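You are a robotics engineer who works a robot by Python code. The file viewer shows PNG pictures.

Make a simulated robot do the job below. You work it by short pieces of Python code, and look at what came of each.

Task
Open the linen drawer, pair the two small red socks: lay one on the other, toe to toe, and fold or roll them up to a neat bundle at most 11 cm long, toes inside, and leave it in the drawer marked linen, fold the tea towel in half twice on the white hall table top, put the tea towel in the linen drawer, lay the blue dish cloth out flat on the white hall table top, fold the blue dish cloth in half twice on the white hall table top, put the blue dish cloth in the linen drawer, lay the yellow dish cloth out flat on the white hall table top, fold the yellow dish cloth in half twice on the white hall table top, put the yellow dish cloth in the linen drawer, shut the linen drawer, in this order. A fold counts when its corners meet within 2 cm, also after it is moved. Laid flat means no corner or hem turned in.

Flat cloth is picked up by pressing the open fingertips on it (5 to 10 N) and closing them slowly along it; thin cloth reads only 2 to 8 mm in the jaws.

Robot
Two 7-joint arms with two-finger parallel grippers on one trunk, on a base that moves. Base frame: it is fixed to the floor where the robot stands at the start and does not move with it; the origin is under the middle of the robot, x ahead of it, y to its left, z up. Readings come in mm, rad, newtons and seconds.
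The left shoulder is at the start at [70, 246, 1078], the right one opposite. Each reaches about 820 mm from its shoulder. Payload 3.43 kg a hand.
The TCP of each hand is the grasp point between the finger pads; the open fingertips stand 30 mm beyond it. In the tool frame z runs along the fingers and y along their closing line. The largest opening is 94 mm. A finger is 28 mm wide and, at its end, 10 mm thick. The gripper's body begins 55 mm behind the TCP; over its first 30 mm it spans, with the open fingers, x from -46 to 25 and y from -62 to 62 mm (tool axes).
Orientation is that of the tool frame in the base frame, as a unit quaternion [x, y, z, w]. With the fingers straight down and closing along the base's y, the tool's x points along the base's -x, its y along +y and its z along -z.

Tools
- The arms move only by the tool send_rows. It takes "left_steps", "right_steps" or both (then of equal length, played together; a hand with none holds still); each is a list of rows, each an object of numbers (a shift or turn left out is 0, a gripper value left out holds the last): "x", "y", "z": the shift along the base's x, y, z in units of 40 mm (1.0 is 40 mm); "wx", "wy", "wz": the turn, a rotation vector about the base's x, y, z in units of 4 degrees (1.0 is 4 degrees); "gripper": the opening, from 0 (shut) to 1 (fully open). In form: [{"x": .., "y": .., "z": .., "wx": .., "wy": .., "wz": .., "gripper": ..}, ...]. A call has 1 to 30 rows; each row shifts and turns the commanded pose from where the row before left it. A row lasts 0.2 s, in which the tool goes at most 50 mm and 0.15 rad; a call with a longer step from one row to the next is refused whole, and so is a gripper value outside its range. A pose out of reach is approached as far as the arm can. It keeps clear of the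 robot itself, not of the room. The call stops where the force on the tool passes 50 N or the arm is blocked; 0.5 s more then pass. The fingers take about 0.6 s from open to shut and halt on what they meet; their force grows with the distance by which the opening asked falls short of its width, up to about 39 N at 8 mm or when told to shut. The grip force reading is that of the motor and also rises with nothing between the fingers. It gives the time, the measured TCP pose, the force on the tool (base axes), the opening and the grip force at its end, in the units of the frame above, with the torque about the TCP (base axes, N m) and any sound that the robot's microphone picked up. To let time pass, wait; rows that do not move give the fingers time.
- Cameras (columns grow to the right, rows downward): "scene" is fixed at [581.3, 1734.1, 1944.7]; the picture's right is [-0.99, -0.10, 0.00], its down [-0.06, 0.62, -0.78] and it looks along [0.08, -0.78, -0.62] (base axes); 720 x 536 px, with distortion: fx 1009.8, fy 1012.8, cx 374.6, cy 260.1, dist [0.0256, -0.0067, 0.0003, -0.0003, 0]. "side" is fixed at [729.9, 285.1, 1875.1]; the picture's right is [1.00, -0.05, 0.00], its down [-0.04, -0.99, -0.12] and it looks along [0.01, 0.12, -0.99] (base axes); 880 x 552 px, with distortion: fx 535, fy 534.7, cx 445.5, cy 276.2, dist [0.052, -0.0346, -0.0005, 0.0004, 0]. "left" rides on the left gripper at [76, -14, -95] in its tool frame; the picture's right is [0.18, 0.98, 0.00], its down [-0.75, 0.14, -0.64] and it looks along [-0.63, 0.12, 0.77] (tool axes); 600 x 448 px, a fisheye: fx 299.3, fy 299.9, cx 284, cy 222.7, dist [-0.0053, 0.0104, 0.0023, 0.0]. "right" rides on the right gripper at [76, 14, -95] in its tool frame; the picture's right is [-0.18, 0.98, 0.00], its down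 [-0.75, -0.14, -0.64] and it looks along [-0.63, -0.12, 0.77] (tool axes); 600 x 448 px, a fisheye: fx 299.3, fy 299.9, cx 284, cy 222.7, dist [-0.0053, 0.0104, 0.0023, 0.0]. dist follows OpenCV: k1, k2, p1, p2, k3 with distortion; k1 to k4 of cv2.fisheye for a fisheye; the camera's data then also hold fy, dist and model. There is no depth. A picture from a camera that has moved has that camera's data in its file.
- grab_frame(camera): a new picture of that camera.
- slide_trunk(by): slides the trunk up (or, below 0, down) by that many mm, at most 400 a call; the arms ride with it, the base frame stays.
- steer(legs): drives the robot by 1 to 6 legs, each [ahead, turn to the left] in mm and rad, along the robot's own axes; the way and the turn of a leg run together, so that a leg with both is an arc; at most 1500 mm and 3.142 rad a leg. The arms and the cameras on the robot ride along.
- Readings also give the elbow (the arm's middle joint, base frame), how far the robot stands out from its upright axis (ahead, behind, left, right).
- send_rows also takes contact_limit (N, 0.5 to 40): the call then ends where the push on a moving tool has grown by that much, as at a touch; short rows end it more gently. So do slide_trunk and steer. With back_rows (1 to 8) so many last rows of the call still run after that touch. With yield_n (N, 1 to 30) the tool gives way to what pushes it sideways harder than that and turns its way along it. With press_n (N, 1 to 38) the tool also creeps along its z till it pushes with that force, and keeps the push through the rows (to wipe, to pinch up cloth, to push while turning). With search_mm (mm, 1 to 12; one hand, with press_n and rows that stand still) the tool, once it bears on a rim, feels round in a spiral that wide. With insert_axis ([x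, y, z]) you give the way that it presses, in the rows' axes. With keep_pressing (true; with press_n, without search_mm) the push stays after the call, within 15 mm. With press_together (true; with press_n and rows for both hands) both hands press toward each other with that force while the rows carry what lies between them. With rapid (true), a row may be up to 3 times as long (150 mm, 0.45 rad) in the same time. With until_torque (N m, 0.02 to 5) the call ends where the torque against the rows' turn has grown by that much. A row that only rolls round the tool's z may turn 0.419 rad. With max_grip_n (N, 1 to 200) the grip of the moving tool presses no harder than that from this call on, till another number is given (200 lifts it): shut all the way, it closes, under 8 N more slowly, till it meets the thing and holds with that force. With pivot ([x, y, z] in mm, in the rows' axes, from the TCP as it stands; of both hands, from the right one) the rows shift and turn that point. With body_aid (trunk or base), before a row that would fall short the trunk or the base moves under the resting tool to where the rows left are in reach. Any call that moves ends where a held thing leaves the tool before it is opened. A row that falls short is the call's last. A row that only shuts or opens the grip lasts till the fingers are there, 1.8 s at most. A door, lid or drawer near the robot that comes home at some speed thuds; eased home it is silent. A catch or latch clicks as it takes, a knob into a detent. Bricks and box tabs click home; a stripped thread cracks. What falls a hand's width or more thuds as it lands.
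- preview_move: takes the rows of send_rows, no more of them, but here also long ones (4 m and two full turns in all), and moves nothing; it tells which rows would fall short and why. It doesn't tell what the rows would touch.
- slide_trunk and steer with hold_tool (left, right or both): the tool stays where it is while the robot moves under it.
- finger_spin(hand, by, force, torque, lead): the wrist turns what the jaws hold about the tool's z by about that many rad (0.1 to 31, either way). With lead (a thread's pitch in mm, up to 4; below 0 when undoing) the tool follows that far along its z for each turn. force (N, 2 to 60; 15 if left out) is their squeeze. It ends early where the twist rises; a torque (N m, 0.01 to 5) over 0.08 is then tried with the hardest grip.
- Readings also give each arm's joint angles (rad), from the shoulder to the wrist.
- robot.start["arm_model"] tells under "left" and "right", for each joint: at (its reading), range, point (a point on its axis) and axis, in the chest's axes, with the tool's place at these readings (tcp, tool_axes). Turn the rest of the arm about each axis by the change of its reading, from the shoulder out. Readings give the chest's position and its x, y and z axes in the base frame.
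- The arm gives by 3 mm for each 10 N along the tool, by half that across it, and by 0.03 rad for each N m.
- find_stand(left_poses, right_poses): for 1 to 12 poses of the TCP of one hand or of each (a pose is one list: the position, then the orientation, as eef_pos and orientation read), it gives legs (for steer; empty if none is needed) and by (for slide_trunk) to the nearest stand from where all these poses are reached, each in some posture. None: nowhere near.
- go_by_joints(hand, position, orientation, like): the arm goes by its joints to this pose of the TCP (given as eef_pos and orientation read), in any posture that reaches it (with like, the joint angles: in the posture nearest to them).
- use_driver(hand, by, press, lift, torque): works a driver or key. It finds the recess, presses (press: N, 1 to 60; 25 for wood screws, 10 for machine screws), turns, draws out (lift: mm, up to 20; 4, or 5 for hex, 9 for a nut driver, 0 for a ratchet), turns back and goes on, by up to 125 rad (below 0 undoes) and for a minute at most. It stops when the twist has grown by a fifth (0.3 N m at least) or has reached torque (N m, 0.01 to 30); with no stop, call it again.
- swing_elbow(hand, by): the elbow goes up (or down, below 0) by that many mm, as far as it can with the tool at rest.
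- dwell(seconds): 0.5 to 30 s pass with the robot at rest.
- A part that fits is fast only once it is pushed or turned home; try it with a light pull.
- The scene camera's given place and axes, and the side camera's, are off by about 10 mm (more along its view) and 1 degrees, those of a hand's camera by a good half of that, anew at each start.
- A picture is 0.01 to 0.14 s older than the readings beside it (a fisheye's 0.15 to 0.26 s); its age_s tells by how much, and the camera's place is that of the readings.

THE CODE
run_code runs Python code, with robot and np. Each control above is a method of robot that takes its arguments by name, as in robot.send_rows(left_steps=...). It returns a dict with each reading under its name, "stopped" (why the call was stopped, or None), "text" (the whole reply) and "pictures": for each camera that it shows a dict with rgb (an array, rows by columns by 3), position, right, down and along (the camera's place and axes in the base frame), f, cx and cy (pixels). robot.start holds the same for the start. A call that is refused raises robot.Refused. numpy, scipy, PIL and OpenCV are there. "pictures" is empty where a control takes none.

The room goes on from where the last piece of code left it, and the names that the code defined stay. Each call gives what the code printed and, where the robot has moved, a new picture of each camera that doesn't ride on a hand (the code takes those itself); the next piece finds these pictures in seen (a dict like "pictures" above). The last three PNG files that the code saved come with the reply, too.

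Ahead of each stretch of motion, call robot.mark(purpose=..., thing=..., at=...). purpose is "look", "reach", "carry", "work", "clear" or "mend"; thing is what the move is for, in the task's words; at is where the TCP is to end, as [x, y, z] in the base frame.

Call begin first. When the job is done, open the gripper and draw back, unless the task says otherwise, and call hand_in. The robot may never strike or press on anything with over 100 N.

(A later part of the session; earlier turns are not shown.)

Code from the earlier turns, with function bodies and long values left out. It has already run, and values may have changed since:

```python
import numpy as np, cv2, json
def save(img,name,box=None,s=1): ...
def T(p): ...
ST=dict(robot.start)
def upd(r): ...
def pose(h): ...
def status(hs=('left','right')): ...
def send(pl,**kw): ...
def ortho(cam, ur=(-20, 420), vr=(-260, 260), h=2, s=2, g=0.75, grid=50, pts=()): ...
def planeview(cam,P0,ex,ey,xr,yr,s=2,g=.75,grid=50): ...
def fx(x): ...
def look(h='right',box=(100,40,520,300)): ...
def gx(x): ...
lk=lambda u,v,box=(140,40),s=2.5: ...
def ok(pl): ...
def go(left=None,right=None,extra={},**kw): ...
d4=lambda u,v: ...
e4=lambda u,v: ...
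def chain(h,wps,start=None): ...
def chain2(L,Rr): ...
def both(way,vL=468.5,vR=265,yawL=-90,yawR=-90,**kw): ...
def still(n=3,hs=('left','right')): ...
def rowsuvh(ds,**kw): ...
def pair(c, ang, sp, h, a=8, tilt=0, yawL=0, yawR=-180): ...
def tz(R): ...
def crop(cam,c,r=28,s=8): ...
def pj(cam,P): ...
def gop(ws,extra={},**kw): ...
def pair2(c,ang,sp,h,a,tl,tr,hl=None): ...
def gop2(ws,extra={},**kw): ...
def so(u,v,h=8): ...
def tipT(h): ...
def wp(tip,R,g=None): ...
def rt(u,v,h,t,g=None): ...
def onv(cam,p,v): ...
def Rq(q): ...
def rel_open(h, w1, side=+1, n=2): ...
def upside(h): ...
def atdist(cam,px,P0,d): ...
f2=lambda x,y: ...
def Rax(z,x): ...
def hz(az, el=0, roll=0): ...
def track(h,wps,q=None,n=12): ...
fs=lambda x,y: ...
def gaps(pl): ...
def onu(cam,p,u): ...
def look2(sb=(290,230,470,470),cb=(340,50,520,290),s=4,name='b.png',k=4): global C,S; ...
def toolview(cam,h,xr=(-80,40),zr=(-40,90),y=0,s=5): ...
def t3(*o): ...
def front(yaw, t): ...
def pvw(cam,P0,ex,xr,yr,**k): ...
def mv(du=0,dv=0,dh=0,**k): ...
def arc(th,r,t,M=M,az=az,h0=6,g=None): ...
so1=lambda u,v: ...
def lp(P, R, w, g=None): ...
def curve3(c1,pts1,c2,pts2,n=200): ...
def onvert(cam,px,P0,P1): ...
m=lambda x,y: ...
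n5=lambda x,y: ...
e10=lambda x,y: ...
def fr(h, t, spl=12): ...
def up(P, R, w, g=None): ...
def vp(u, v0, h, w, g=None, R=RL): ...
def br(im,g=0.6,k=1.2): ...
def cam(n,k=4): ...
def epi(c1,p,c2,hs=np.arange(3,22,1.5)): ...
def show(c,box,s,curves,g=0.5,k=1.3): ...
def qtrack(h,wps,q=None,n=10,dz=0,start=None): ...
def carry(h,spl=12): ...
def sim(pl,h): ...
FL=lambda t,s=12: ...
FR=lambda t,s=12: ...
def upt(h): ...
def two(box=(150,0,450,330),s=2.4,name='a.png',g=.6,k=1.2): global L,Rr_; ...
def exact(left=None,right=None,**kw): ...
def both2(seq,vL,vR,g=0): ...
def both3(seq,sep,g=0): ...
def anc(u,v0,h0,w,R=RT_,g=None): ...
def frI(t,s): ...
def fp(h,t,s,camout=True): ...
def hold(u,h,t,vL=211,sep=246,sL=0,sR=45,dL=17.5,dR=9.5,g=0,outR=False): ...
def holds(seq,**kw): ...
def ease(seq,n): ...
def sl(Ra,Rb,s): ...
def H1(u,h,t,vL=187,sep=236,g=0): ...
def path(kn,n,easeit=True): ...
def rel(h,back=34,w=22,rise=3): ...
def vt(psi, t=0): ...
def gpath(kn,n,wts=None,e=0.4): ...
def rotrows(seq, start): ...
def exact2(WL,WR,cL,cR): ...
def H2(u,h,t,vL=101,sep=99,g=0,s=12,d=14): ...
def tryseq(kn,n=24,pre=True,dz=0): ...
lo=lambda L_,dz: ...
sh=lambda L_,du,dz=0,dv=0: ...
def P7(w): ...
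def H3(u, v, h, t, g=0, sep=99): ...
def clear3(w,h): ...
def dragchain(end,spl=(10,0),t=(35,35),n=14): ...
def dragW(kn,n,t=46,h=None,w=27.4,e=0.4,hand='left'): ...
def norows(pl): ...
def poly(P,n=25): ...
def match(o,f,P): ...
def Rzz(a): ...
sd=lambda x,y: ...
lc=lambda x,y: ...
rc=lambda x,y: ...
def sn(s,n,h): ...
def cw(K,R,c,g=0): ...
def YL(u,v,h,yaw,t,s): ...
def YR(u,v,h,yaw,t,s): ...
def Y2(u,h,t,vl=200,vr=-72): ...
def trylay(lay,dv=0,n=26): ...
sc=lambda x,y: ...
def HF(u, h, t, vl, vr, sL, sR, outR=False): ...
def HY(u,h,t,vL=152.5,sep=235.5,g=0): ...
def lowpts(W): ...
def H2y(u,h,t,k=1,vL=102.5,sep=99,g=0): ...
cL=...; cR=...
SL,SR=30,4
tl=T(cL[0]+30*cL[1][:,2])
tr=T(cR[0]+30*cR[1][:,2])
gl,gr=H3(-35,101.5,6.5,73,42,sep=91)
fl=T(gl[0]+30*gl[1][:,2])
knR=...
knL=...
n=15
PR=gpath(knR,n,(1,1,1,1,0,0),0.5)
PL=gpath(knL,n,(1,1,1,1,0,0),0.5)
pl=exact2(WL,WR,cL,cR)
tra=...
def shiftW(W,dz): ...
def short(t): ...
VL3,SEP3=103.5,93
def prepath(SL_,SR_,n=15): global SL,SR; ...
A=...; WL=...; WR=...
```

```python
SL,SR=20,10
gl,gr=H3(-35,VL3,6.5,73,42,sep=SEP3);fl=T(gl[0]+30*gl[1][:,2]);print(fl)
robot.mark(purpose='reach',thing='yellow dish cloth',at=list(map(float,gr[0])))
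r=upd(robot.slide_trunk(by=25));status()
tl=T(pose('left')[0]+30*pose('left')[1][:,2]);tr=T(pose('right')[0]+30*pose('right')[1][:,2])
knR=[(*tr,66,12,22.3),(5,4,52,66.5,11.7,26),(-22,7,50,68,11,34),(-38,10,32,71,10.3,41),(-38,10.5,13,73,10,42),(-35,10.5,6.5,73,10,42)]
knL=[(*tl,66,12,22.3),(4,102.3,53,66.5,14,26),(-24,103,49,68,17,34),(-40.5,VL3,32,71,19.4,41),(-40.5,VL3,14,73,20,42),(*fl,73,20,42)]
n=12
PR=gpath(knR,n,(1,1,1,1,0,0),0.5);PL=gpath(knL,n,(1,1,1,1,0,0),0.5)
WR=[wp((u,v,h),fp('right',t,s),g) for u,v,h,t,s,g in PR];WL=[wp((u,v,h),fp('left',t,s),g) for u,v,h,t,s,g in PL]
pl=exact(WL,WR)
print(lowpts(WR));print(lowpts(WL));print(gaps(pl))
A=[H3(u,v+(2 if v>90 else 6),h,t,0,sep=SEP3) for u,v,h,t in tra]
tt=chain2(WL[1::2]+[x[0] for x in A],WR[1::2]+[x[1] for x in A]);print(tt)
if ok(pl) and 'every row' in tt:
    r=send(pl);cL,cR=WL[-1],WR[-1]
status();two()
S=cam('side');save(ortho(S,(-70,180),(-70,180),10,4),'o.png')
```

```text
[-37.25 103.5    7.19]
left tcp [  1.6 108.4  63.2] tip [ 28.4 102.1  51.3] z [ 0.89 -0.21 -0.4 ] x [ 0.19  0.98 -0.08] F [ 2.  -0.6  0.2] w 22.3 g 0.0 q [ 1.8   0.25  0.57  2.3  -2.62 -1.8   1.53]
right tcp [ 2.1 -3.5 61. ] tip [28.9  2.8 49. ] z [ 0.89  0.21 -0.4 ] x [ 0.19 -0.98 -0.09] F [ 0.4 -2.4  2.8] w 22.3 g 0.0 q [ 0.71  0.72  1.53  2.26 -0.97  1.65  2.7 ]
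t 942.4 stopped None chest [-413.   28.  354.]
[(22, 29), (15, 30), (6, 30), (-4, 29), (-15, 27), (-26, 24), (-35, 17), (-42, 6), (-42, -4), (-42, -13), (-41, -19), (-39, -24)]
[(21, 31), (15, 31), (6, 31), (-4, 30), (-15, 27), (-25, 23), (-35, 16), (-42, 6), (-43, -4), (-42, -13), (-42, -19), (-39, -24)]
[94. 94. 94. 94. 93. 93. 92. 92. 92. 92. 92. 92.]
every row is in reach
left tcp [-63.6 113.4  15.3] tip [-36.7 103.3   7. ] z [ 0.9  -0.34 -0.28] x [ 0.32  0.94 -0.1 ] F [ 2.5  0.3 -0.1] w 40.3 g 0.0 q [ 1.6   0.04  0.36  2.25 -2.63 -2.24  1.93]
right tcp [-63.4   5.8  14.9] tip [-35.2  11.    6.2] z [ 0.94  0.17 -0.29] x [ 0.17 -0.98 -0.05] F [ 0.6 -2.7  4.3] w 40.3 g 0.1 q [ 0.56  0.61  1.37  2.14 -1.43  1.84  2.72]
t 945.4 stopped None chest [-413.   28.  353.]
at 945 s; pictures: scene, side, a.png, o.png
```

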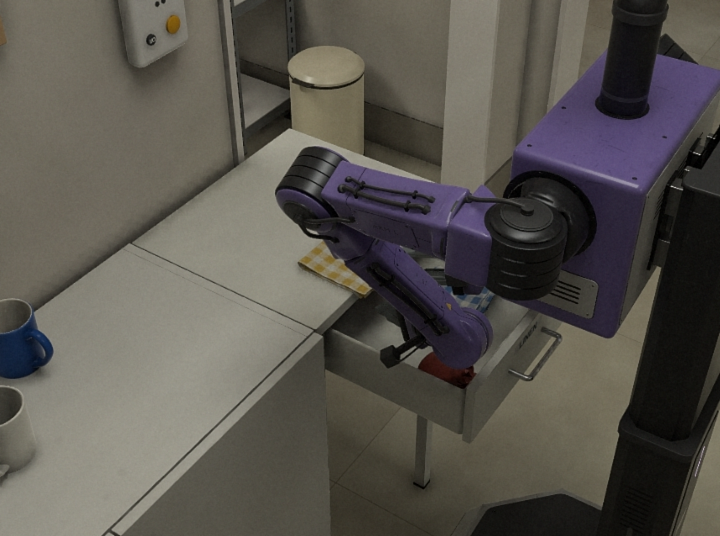

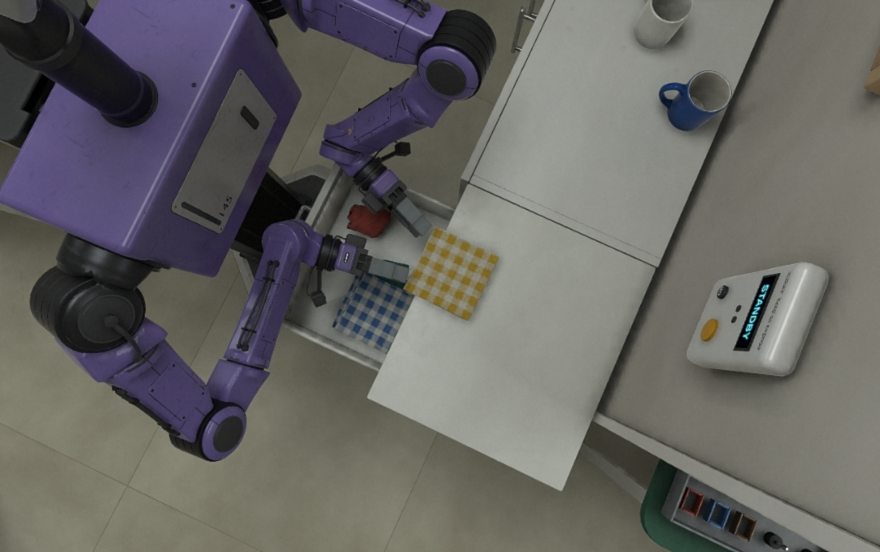

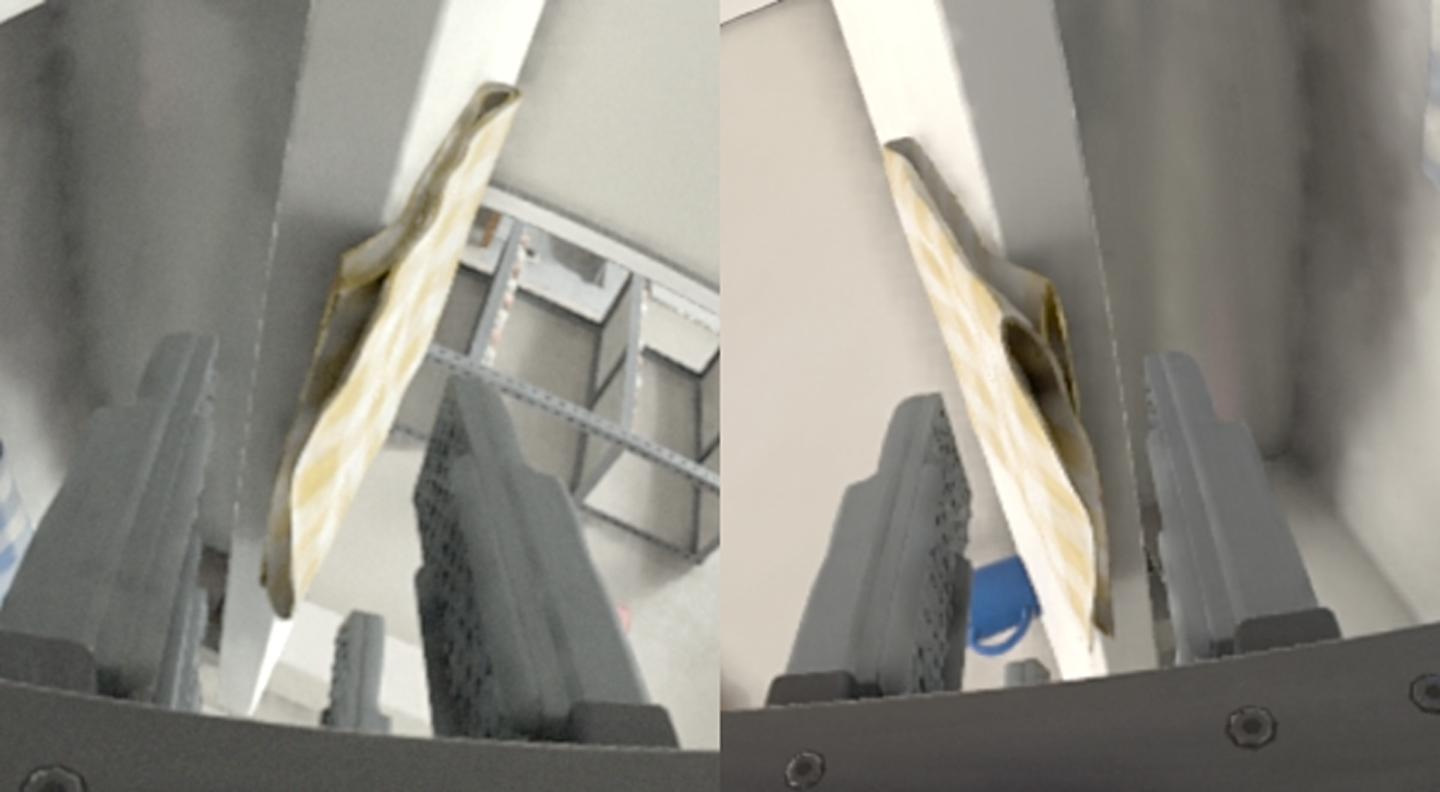

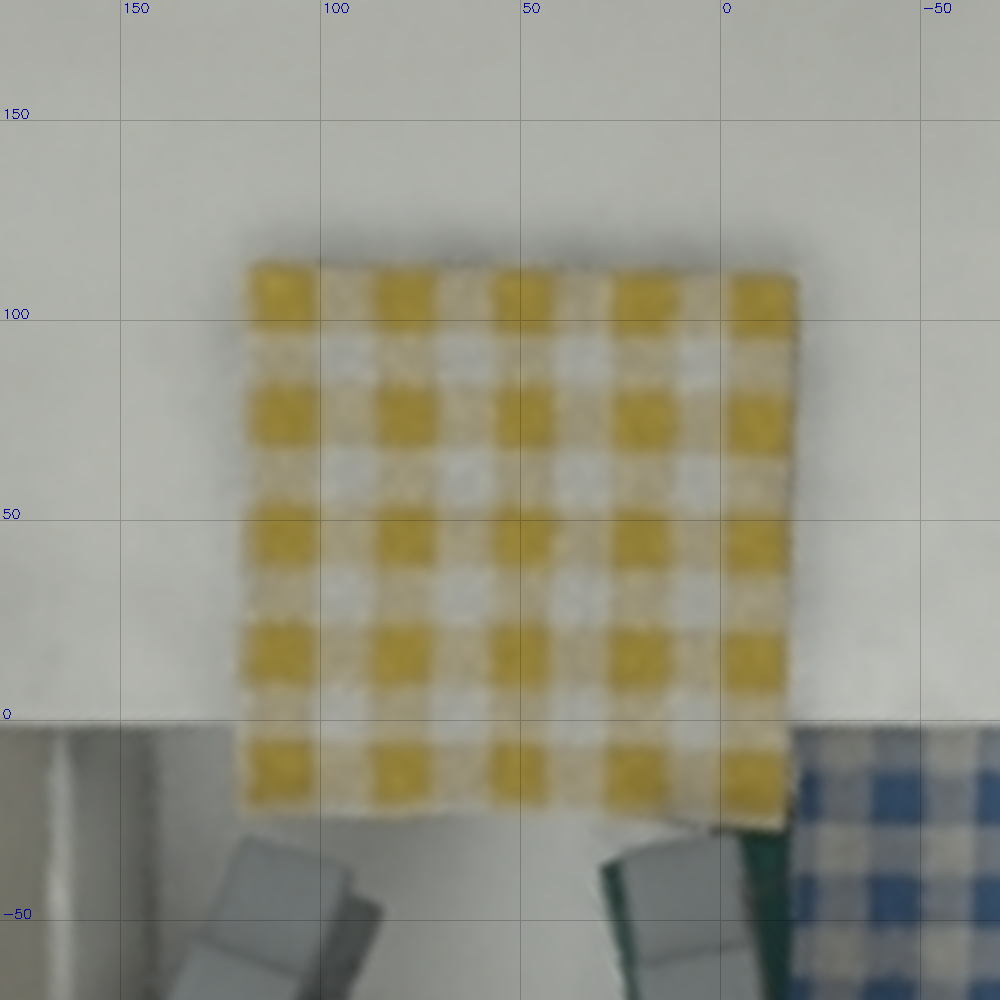

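```python
seq=[(-29,6.3,41),(-19,6.1,40),(-11,6,34),(-7,5.9,26),(-5.4,5.8,18),(-5.2,5.8,11),(-5.2,5.8,5),(-5.2,5.8,0),(-5.2,5.8,0)]
G=[H3(u,VL3,h,73,g,sep=SEP3) for u,h,g in seq]
tra=[(-5.2,103.5,5.8,73),(-4.5,103.5,17,70),(12,103.5,46,51),(22,103.5,82,27),(4,103.5,114,9),(-30,97,124,4),(-42,54,106,5),(-40,-3,72,10),(-30,-25,37,19),(-22,-25,11,25),(-22,-25,-5,27),(-50,-25,-23,28),(-84,-25,-52,28),(-104,-25,-76,29),(-113,-25,-89,30)]
P1=gpath(tra[:6],18,(1,1,1,3),0.4)
A=[H3(*p,0,sep=SEP3) for p in P1]+[H3(*p,0,sep=SEP3) for p in tra[6:]]
tt=chain2([G[2][0],G[-1][0]]+[x[0] for x in A],[G[2][1],G[-1][1]]+[x[1] for x in A]);print(tt)
for q,e in qtrack('left',[G[-1][0]]+[x[0] for x in A]): print(q,e)
```

```text
every row is in reach
[ 1.68 -0.02  0.33  2.21 -2.64 -2.12  1.96] 0.0
[ 1.73 -0.01  0.34  2.25 -2.65 -2.05  1.93] 0.0
[ 1.79  0.    0.35  2.29 -2.67 -1.96  1.9 ] 0.0
[ 1.86  0.03  0.37  2.33 -2.7  -1.84  1.85] 0.0
[ 1.94  0.07  0.39  2.36 -2.74 -1.67  1.78] 0.0
[ 2.    0.16  0.43  2.38 -2.79 -1.48  1.66] 0.0
[ 2.01  0.34  0.5   2.4  -2.81 -1.28  1.42] 0.0
[ 1.83  0.68  0.74  2.4  -2.7  -1.14  0.93] 0.0
[ 1.59  0.87  1.06  2.39 -2.47 -1.12  0.55] 0.0
[ 1.52  0.91  1.2   2.37 -2.25 -1.12  0.39] 0.0
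[ 1.58  0.9   1.23  2.34 -2.05 -1.1   0.29] 0.0
[ 1.68  0.88  1.2   2.3  -1.85 -1.07  0.22] 0.0
[ 1.77  0.86  1.18  2.26 -1.65 -1.05  0.13] 0.0
[ 1.82  0.84  1.17  2.23 -1.46 -1.05  0.06] 0.0
[ 1.86  0.84  1.17  2.2  -1.33 -1.08  0.01] 0.0
[ 1.87  0.83  1.17  2.19 -1.24 -1.1  -0.01] 0.0
[ 1.88  0.83  1.18  2.2  -1.19 -1.12 -0.  ] 0.0
[ 1.89  0.83  1.18  2.22 -1.17 -1.13  0.02] 0.0
[ 1.89  0.84  1.19  2.25 -1.15 -1.14  0.04] 0.0
[ 1.86  0.68  1.18  2.23 -1.29 -1.07  0.2 ] 0.0
[ 1.78  0.44  1.16  2.15 -1.55 -1.02  0.43] 0.0
[ 1.66  0.34  1.14  2.11 -1.89 -1.09  0.65] 0.0
[ 1.53  0.34  1.13  2.1  -2.11 -1.17  0.72] 0.0
[ 1.46  0.34  1.12  2.08 -2.2  -1.2   0.74] 0.0
[ 1.39  0.32  1.09  2.12 -2.3  -1.28  0.85] 0.0
[ 1.32  0.27  1.02  2.12 -2.4  -1.34  0.96] 0.0
[ 1.29  0.22  0.94  2.09 -2.48 -1.37  1.07] 0.0
[ 1.27  0.17  0.89  2.07 -2.52 -1.39  1.14] 0.0
at 945 s; pictures: scene, side
```

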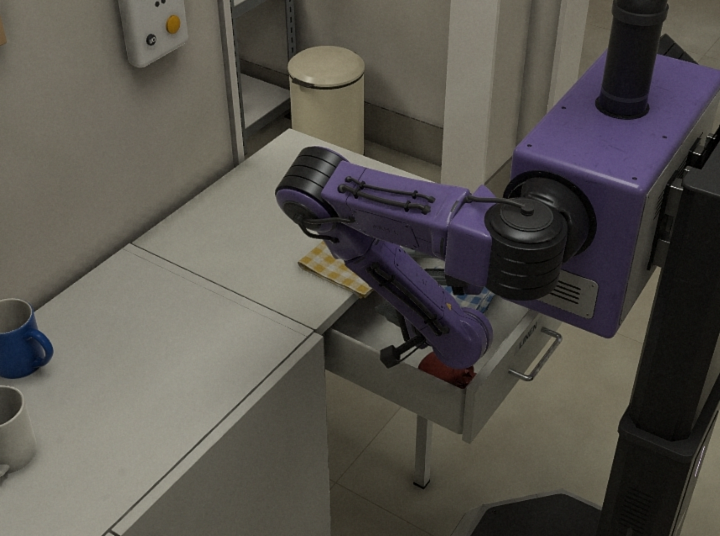

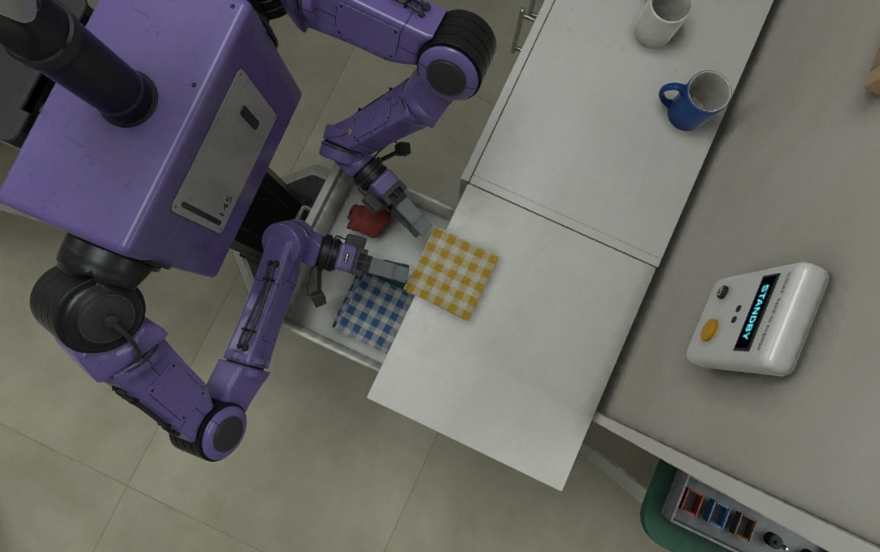

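```python
pl=exact2([x[0] for x in G],[x[1] for x in G],cL,cR)
if ok(pl):
    robot.mark(purpose='reach',thing='yellow dish cloth',at=list(map(float,G[-1][1][0])))
    r=send(pl);cL,cR=G[-1]
status();two()
S=cam('side');save(ortho(S,(-70,180),(-70,180),10,4),'o.png')
```

```text
left tcp [-34.6 113.3  15.2] tip [ -7.6 103.    7. ] z [ 0.9  -0.34 -0.27] x [ 0.33  0.94 -0.1 ] F [2.9 1.2 2.5] w 5.4 g 5.1 q [ 1.69 -0.08  0.3   2.2  -2.58 -2.14  2.02]
right tcp [-33.7   5.3  14.8] tip [-5.4 10.5  6.2] z [ 0.94  0.17 -0.28] x [ 0.17 -0.98 -0.05] F [ 0.9 -2.9  5.7] w 4.0 g 39.5 q [ 0.61  0.62  1.39  2.11 -1.33  1.77  2.77]
t 952.8 stopped None chest [-413.   28.  354.]
at 953 s; pictures: scene, side, a.png, o.png
```

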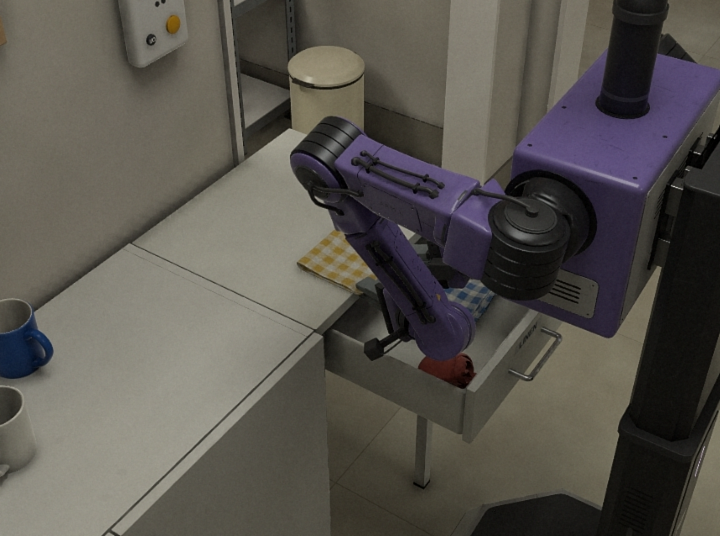

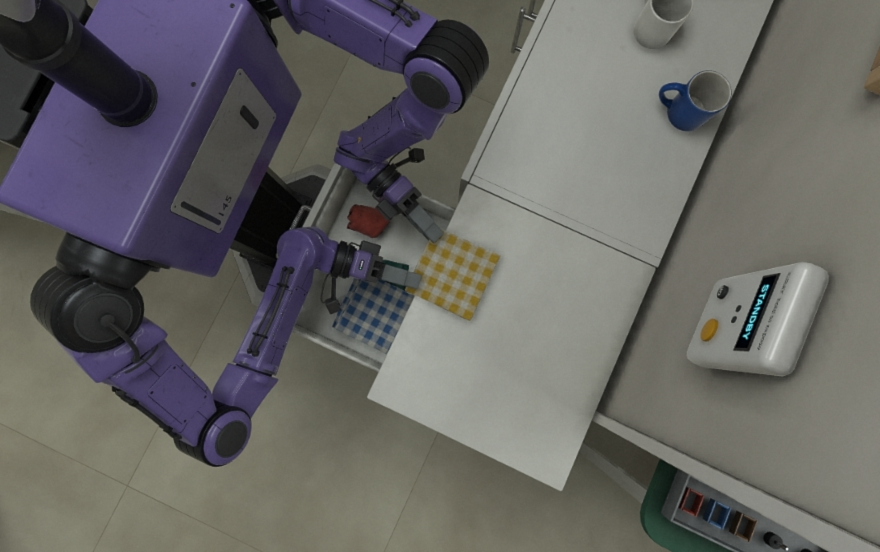

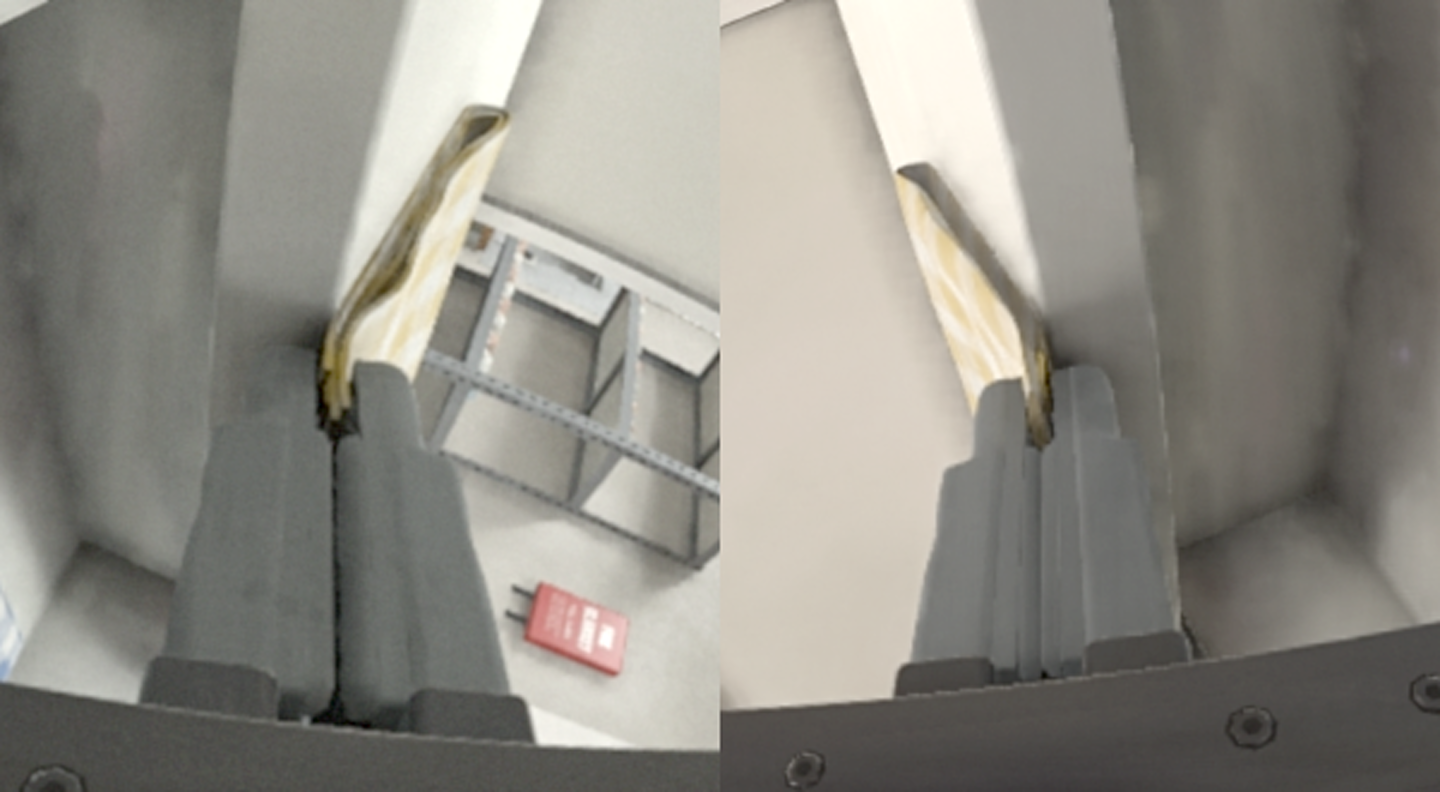

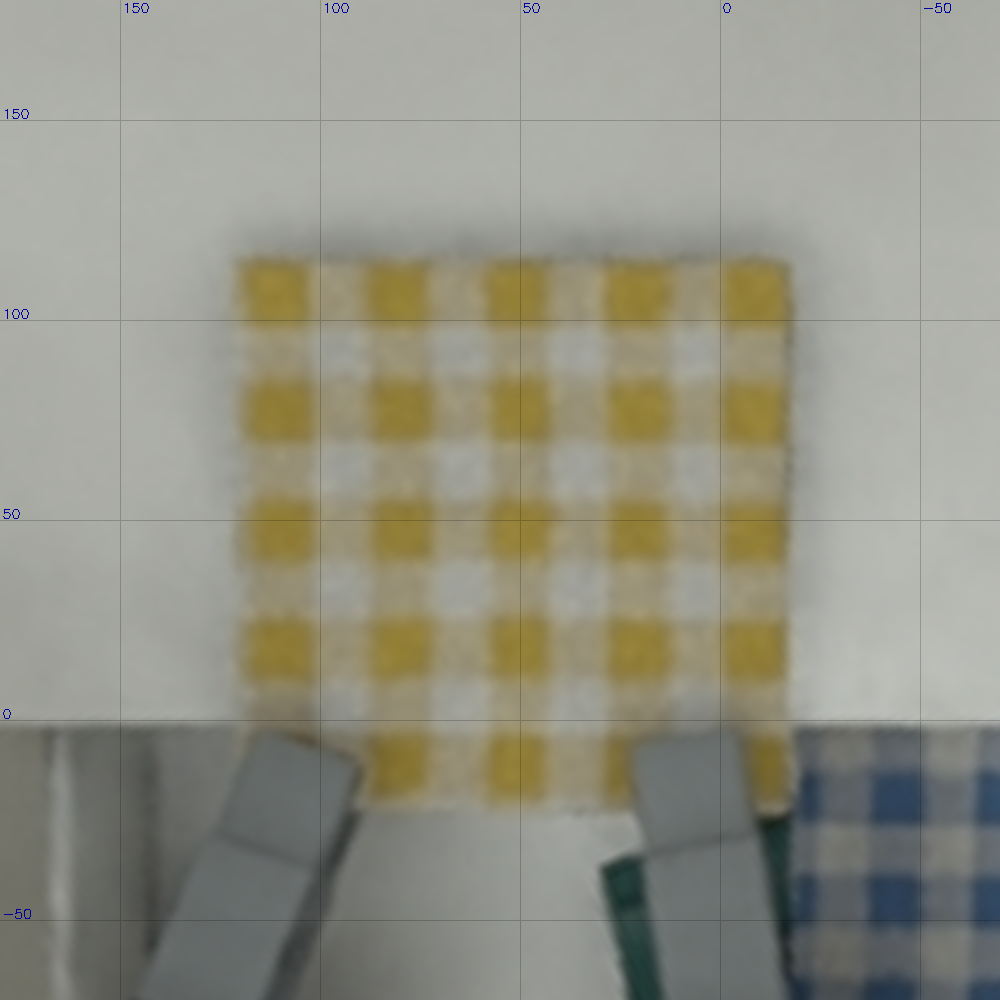

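```python
r=robot.grab_frame(camera='left');print({k:r[k] for k in r if 'grip' in k or 'grasp' in k})
print([round(x.get('gripper',-1)*94,1) for x in pl['left_steps']])
r=send({'left_steps':[{'gripper':0},{'gripper':0}]})
status();two()
```

```text
{}
[41.0, 40.0, 34.0, 26.0, 18.0, 11.0, 5.0, 0.0, 0.0]
left tcp [-34.6 113.3  15.2] tip [ -7.6 103.    7. ] z [ 0.9  -0.34 -0.27] x [ 0.33  0.94 -0.1 ] F [2.8 1.1 2.3] w 5.4 g 5.3 q [ 1.69 -0.08  0.3   2.2  -2.58 -2.14  2.02]
right tcp [-33.7   5.3  14.8] tip [-5.4 10.5  6.2] z [ 0.94  0.17 -0.28] x [ 0.17 -0.98 -0.05] F [ 0.5 -3.   5.4] w 4.0 g 38.8 q [ 0.61  0.62  1.39  2.11 -1.33  1.77  2.77]
t 953.7 stopped None chest [-413.   28.  354.]
at 954 s; pictures: scene, side, a.png
```

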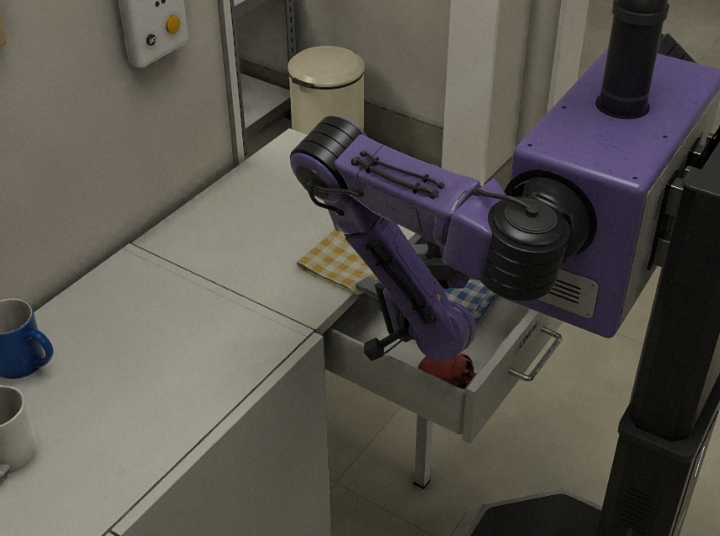

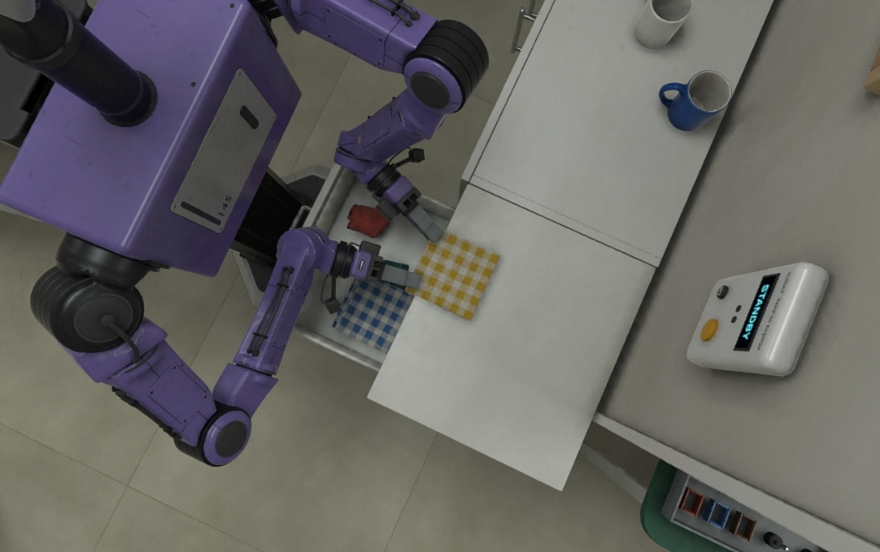

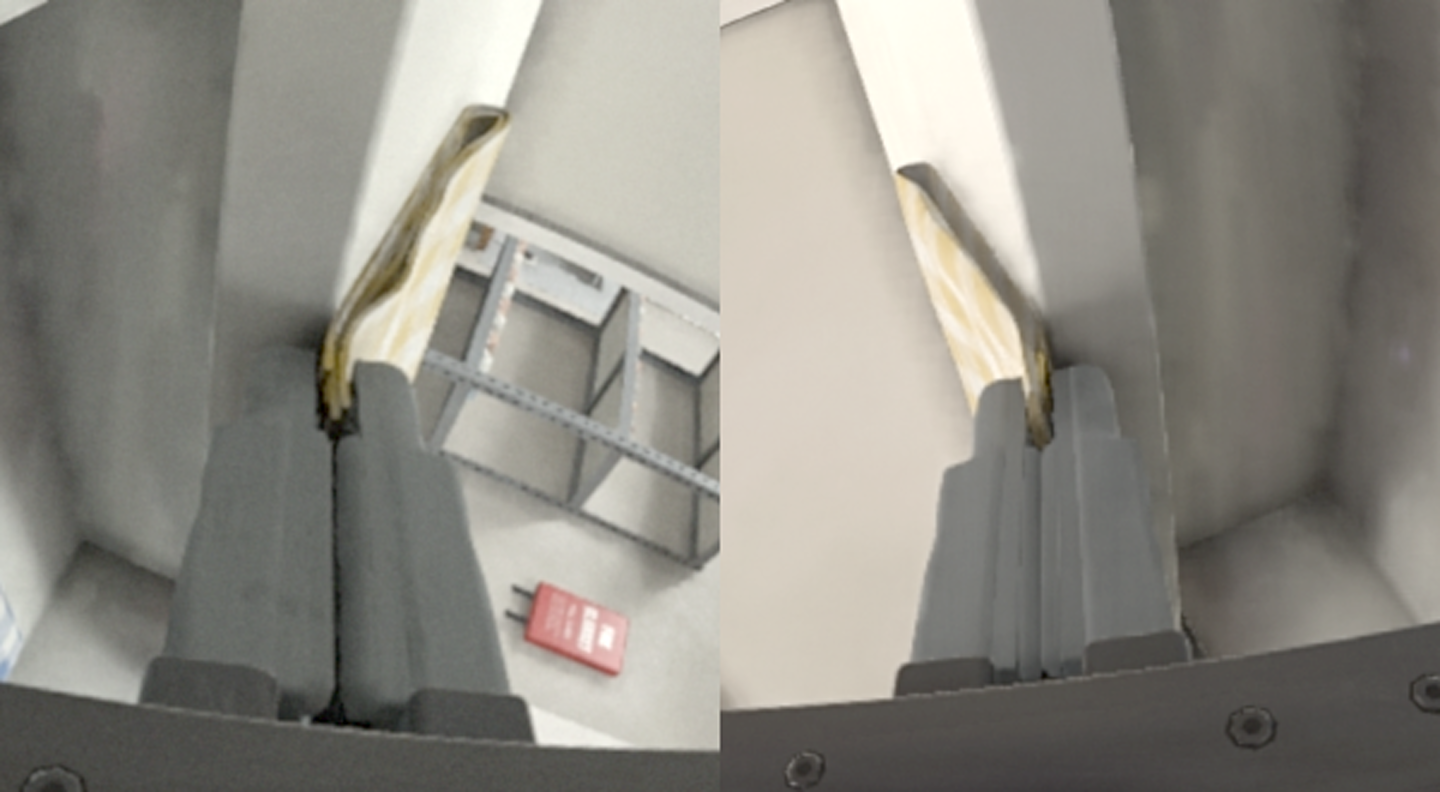

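```python
robot.mark(purpose='mend',thing='yellow dish cloth',at=list(map(float,pose('left')[0])))
r=send({'left_steps':[{'gripper':10/94},{'gripper':0},{'gripper':0}]})
status();two()
```

```text
left tcp [-34.3 113.1  16.1] tip [ -7.3 102.8   8.1] z [ 0.9  -0.34 -0.27] x [ 0.33  0.94 -0.1 ] F [3.  0.7 3.8] w 4.3 g 24.8 q [ 1.69 -0.08  0.3   2.2  -2.58 -2.15  2.02]
right tcp [-33.8   5.3  14.8] tip [-5.5 10.5  6.2] z [ 0.94  0.17 -0.28] x [ 0.17 -0.98 -0.05] F [ 0.8 -2.9  5.4] w 4.0 g 38.8 q [ 0.61  0.62  1.39  2.1  -1.33  1.77  2.77]
t 955.1 stopped None chest [-414.   28.  354.]
at 955 s; pictures: scene, side, a.png
```

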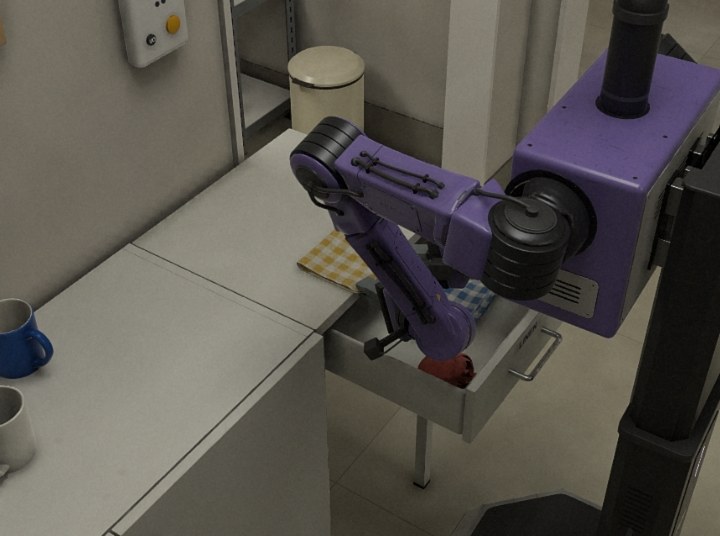

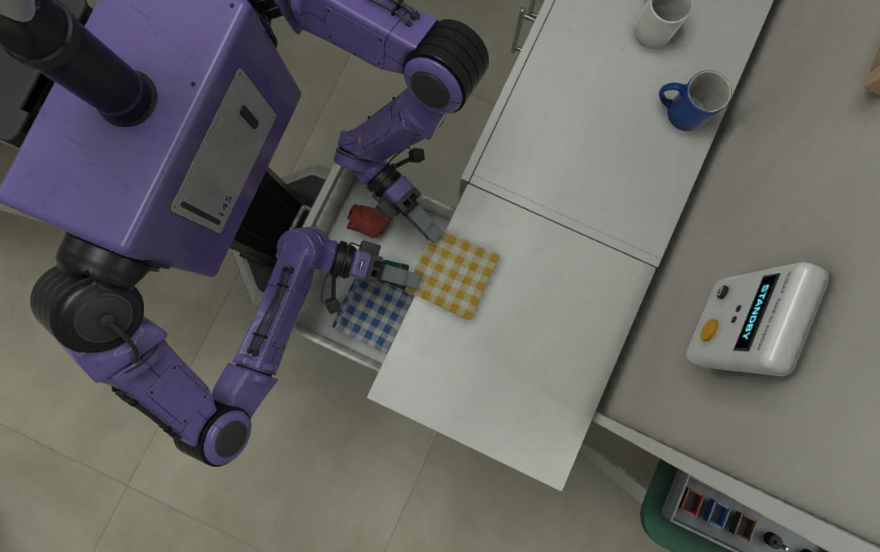

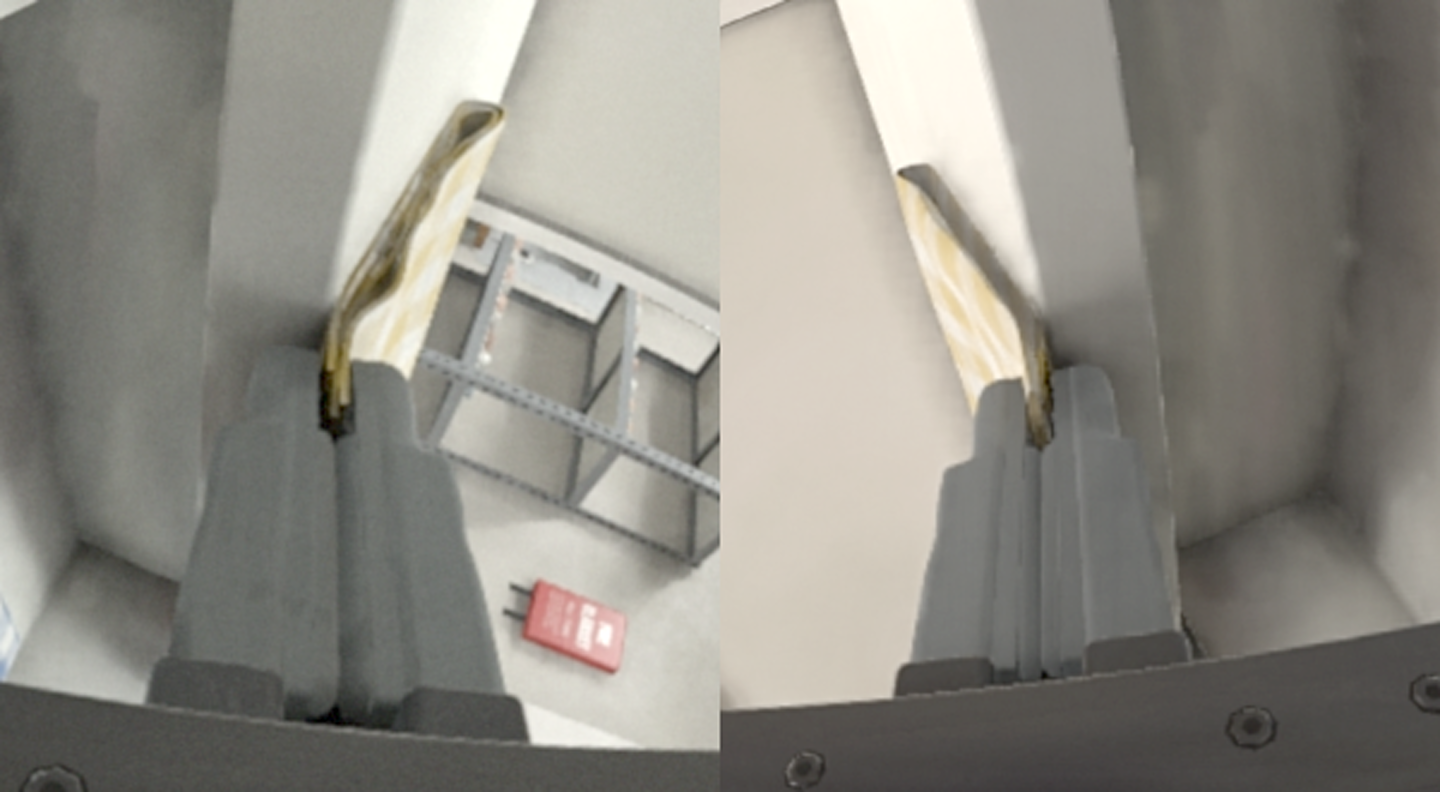

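```python
A=[H3(*p,0,sep=SEP3) for p in P1]
pl=norows(exact2([x[0] for x in A],[x[1] for x in A],cL,cR))
A2=[H3(*p,0,sep=SEP3) for p in tra[6:]]
tt=chain2([x[0] for x in A+A2],[x[1] for x in A+A2]);print(tt)
if ok(pl) and 'every row' in tt:
    robot.mark(purpose='carry',thing='yellow dish cloth',at=list(map(float,A2[-1][1][0])))
    r=send(pl);cL,cR=A[-1]
status();two((100,0,500,380),1.9)
S=cam('side');save(ortho(S,(-250,100),(-200,200),-110,2.5),'o.png')
```

```text
every row is in reach
left tcp [-32.5 106.6 154.2] tip [-30.4  96.4 126. ] z [ 0.07 -0.34 -0.94] x [ 0.02  0.94 -0.34] F [ 0.1 -0.8 -1.9] w 4.3 g 23.0 q [ 2.77 -0.11  0.35  2.25 -2.54  0.49  1.11]
right tcp [-32.7  -1.4 153.3] tip [-30.5   3.8 123.8] z [ 0.07  0.17 -0.98] x [ 0.01 -0.99 -0.17] F [ 0.8  0.7 -0.2] w 4.0 g 38.9 q [0.99 0.58 2.06 2.19 0.4  2.22 2.22]
t 959.2 stopped None chest [-414.   28.  354.]
at 959 s; pictures: scene, side, a.png, o.png
```

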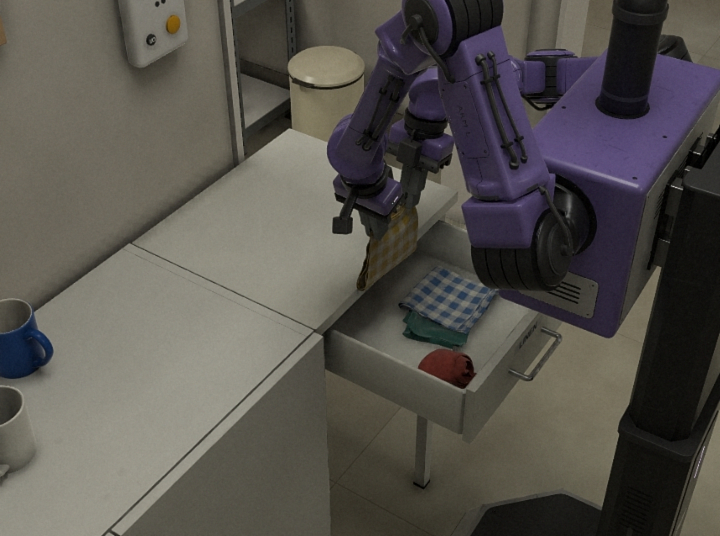

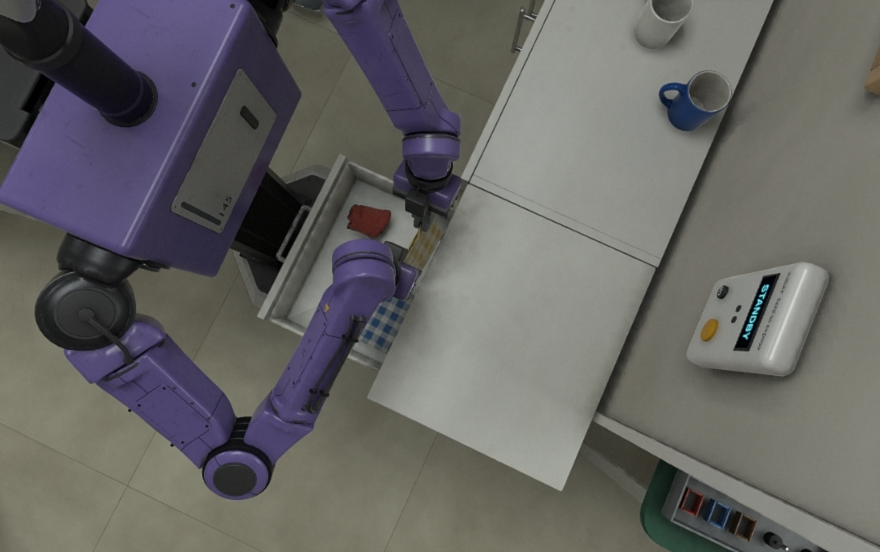

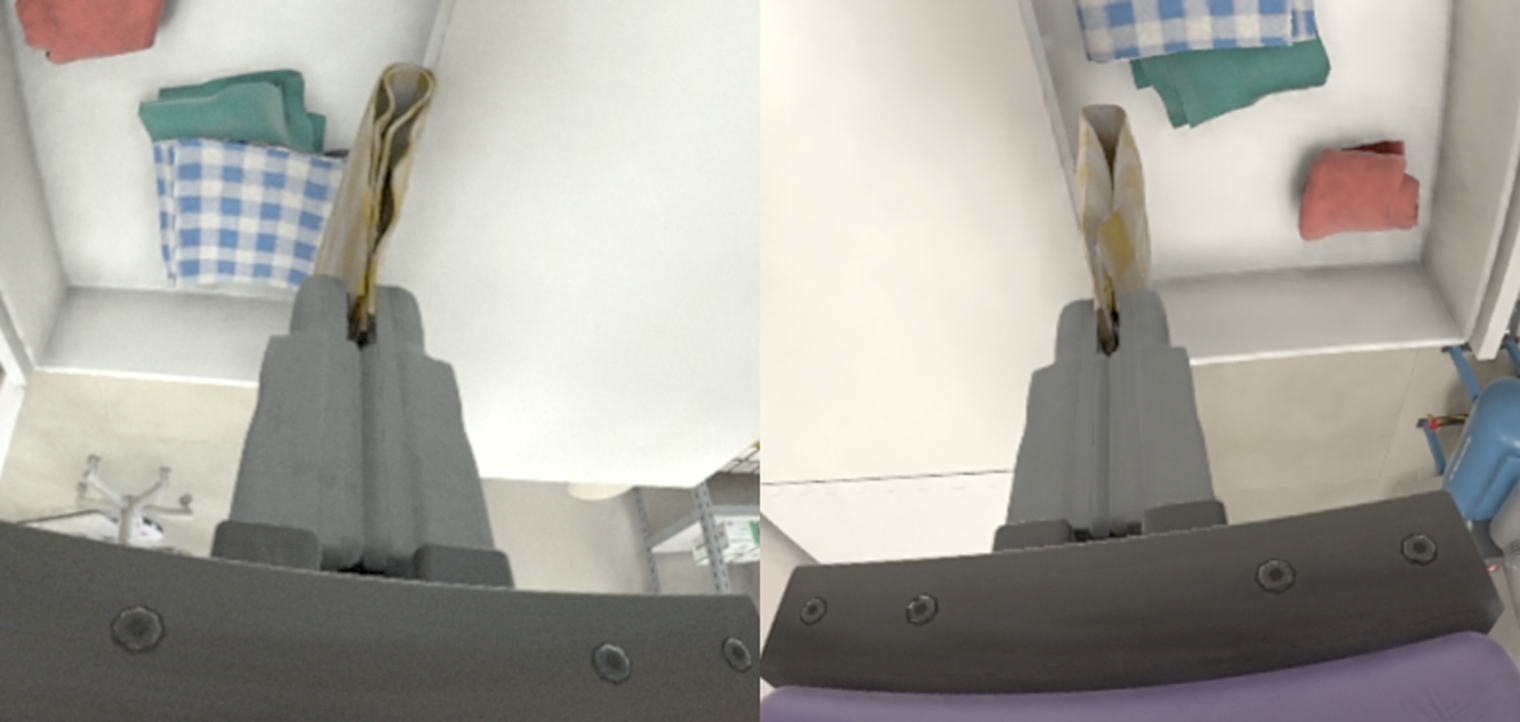

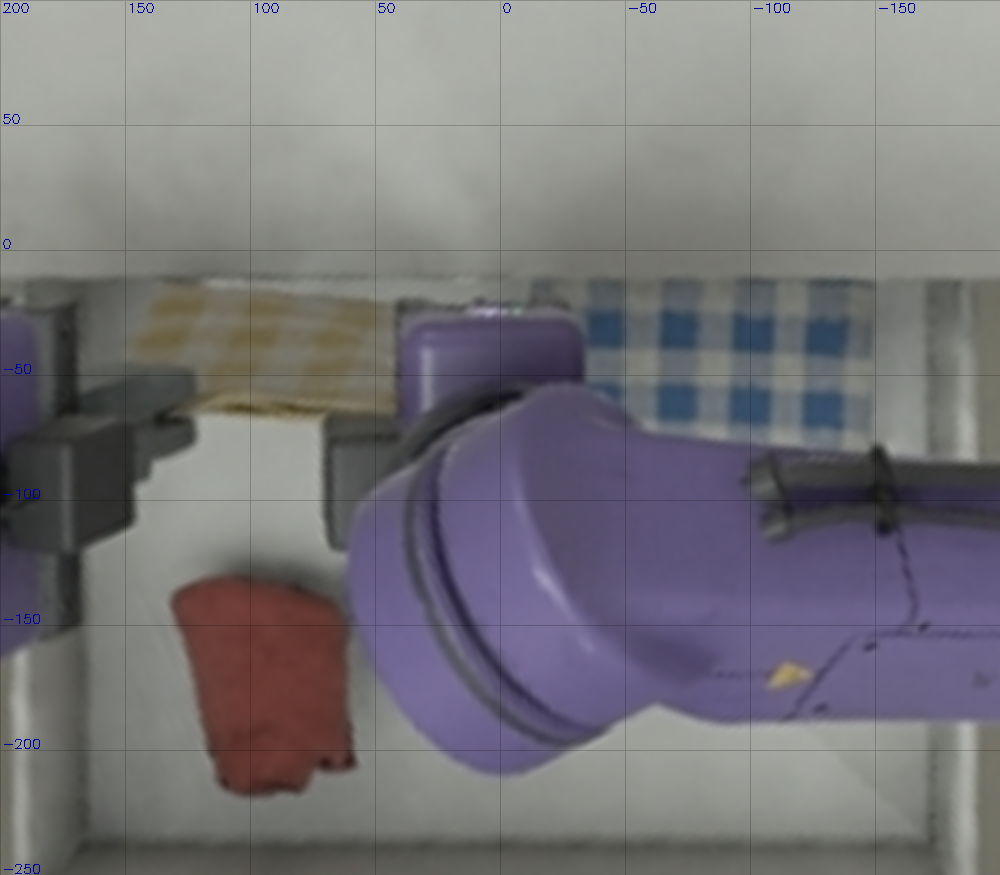

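```python
kn=[(-30,97,124,4),(-41,82,121,4),(-44,48,105,5),(-41,-3,72,10),(-30,-25,37,19),(-22,-25,13,25)]
P2=gpath(kn,16,(1,1,1,3),0.5)
A=[H3(*p,0,sep=SEP3) for p in P2]
pl=norows(exact2([x[0] for x in A],[x[1] for x in A],cL,cR))
A2=[H3(*p,0,sep=SEP3) for p in tra[10:]]
relp=[(-113.5,-89,30,11),(-115,-88,29,20),(-117,-86,27,29),(-120,-82,24,35),(-123,-76,20,36),(-124,-67,15,36),(-120,-56,9.5,36),(-112,-44,4,36)]
A3=[H3(u,-25,h,t,g,sep=SEP3) for u,h,t,g in relp]
tt=chain2([x[0] for x in A+A2+A3],[x[1] for x in A+A2+A3]);print(tt)
if ok(pl) and 'every row' in tt:
    r=send(pl);cL,cR=A[-1]
status();two((100,0,500,380),1.9)
S=cam('side');save(ortho(S,(-250,100),(-200,200),-110,2.5),'o.png')
```

```text
every row is in reach
left tcp [-34.7 -15.5  41.1] tip [-22.8 -25.8  15.5] z [ 0.4  -0.34 -0.85] x [ 0.14  0.94 -0.31] F [ 0.2 -0.1 -0.5] w 4.3 g 23.5 q [ 2.16 -0.17  0.7   2.1  -2.34 -0.6   1.36]
right tcp [ -35.  -122.9   39.8] tip [ -22.5 -117.8   13. ] z [ 0.42  0.17 -0.89] x [ 0.08 -0.99 -0.15] F [ 0.5 -0.1  0.9] w 4.0 g 39.1 q [0.44 1.12 2.12 2.45 0.12 1.5  2.38]
t 963.1 stopped None chest [-413.   28.  354.]
at 963 s; pictures: scene, side, a.png, o.png
```

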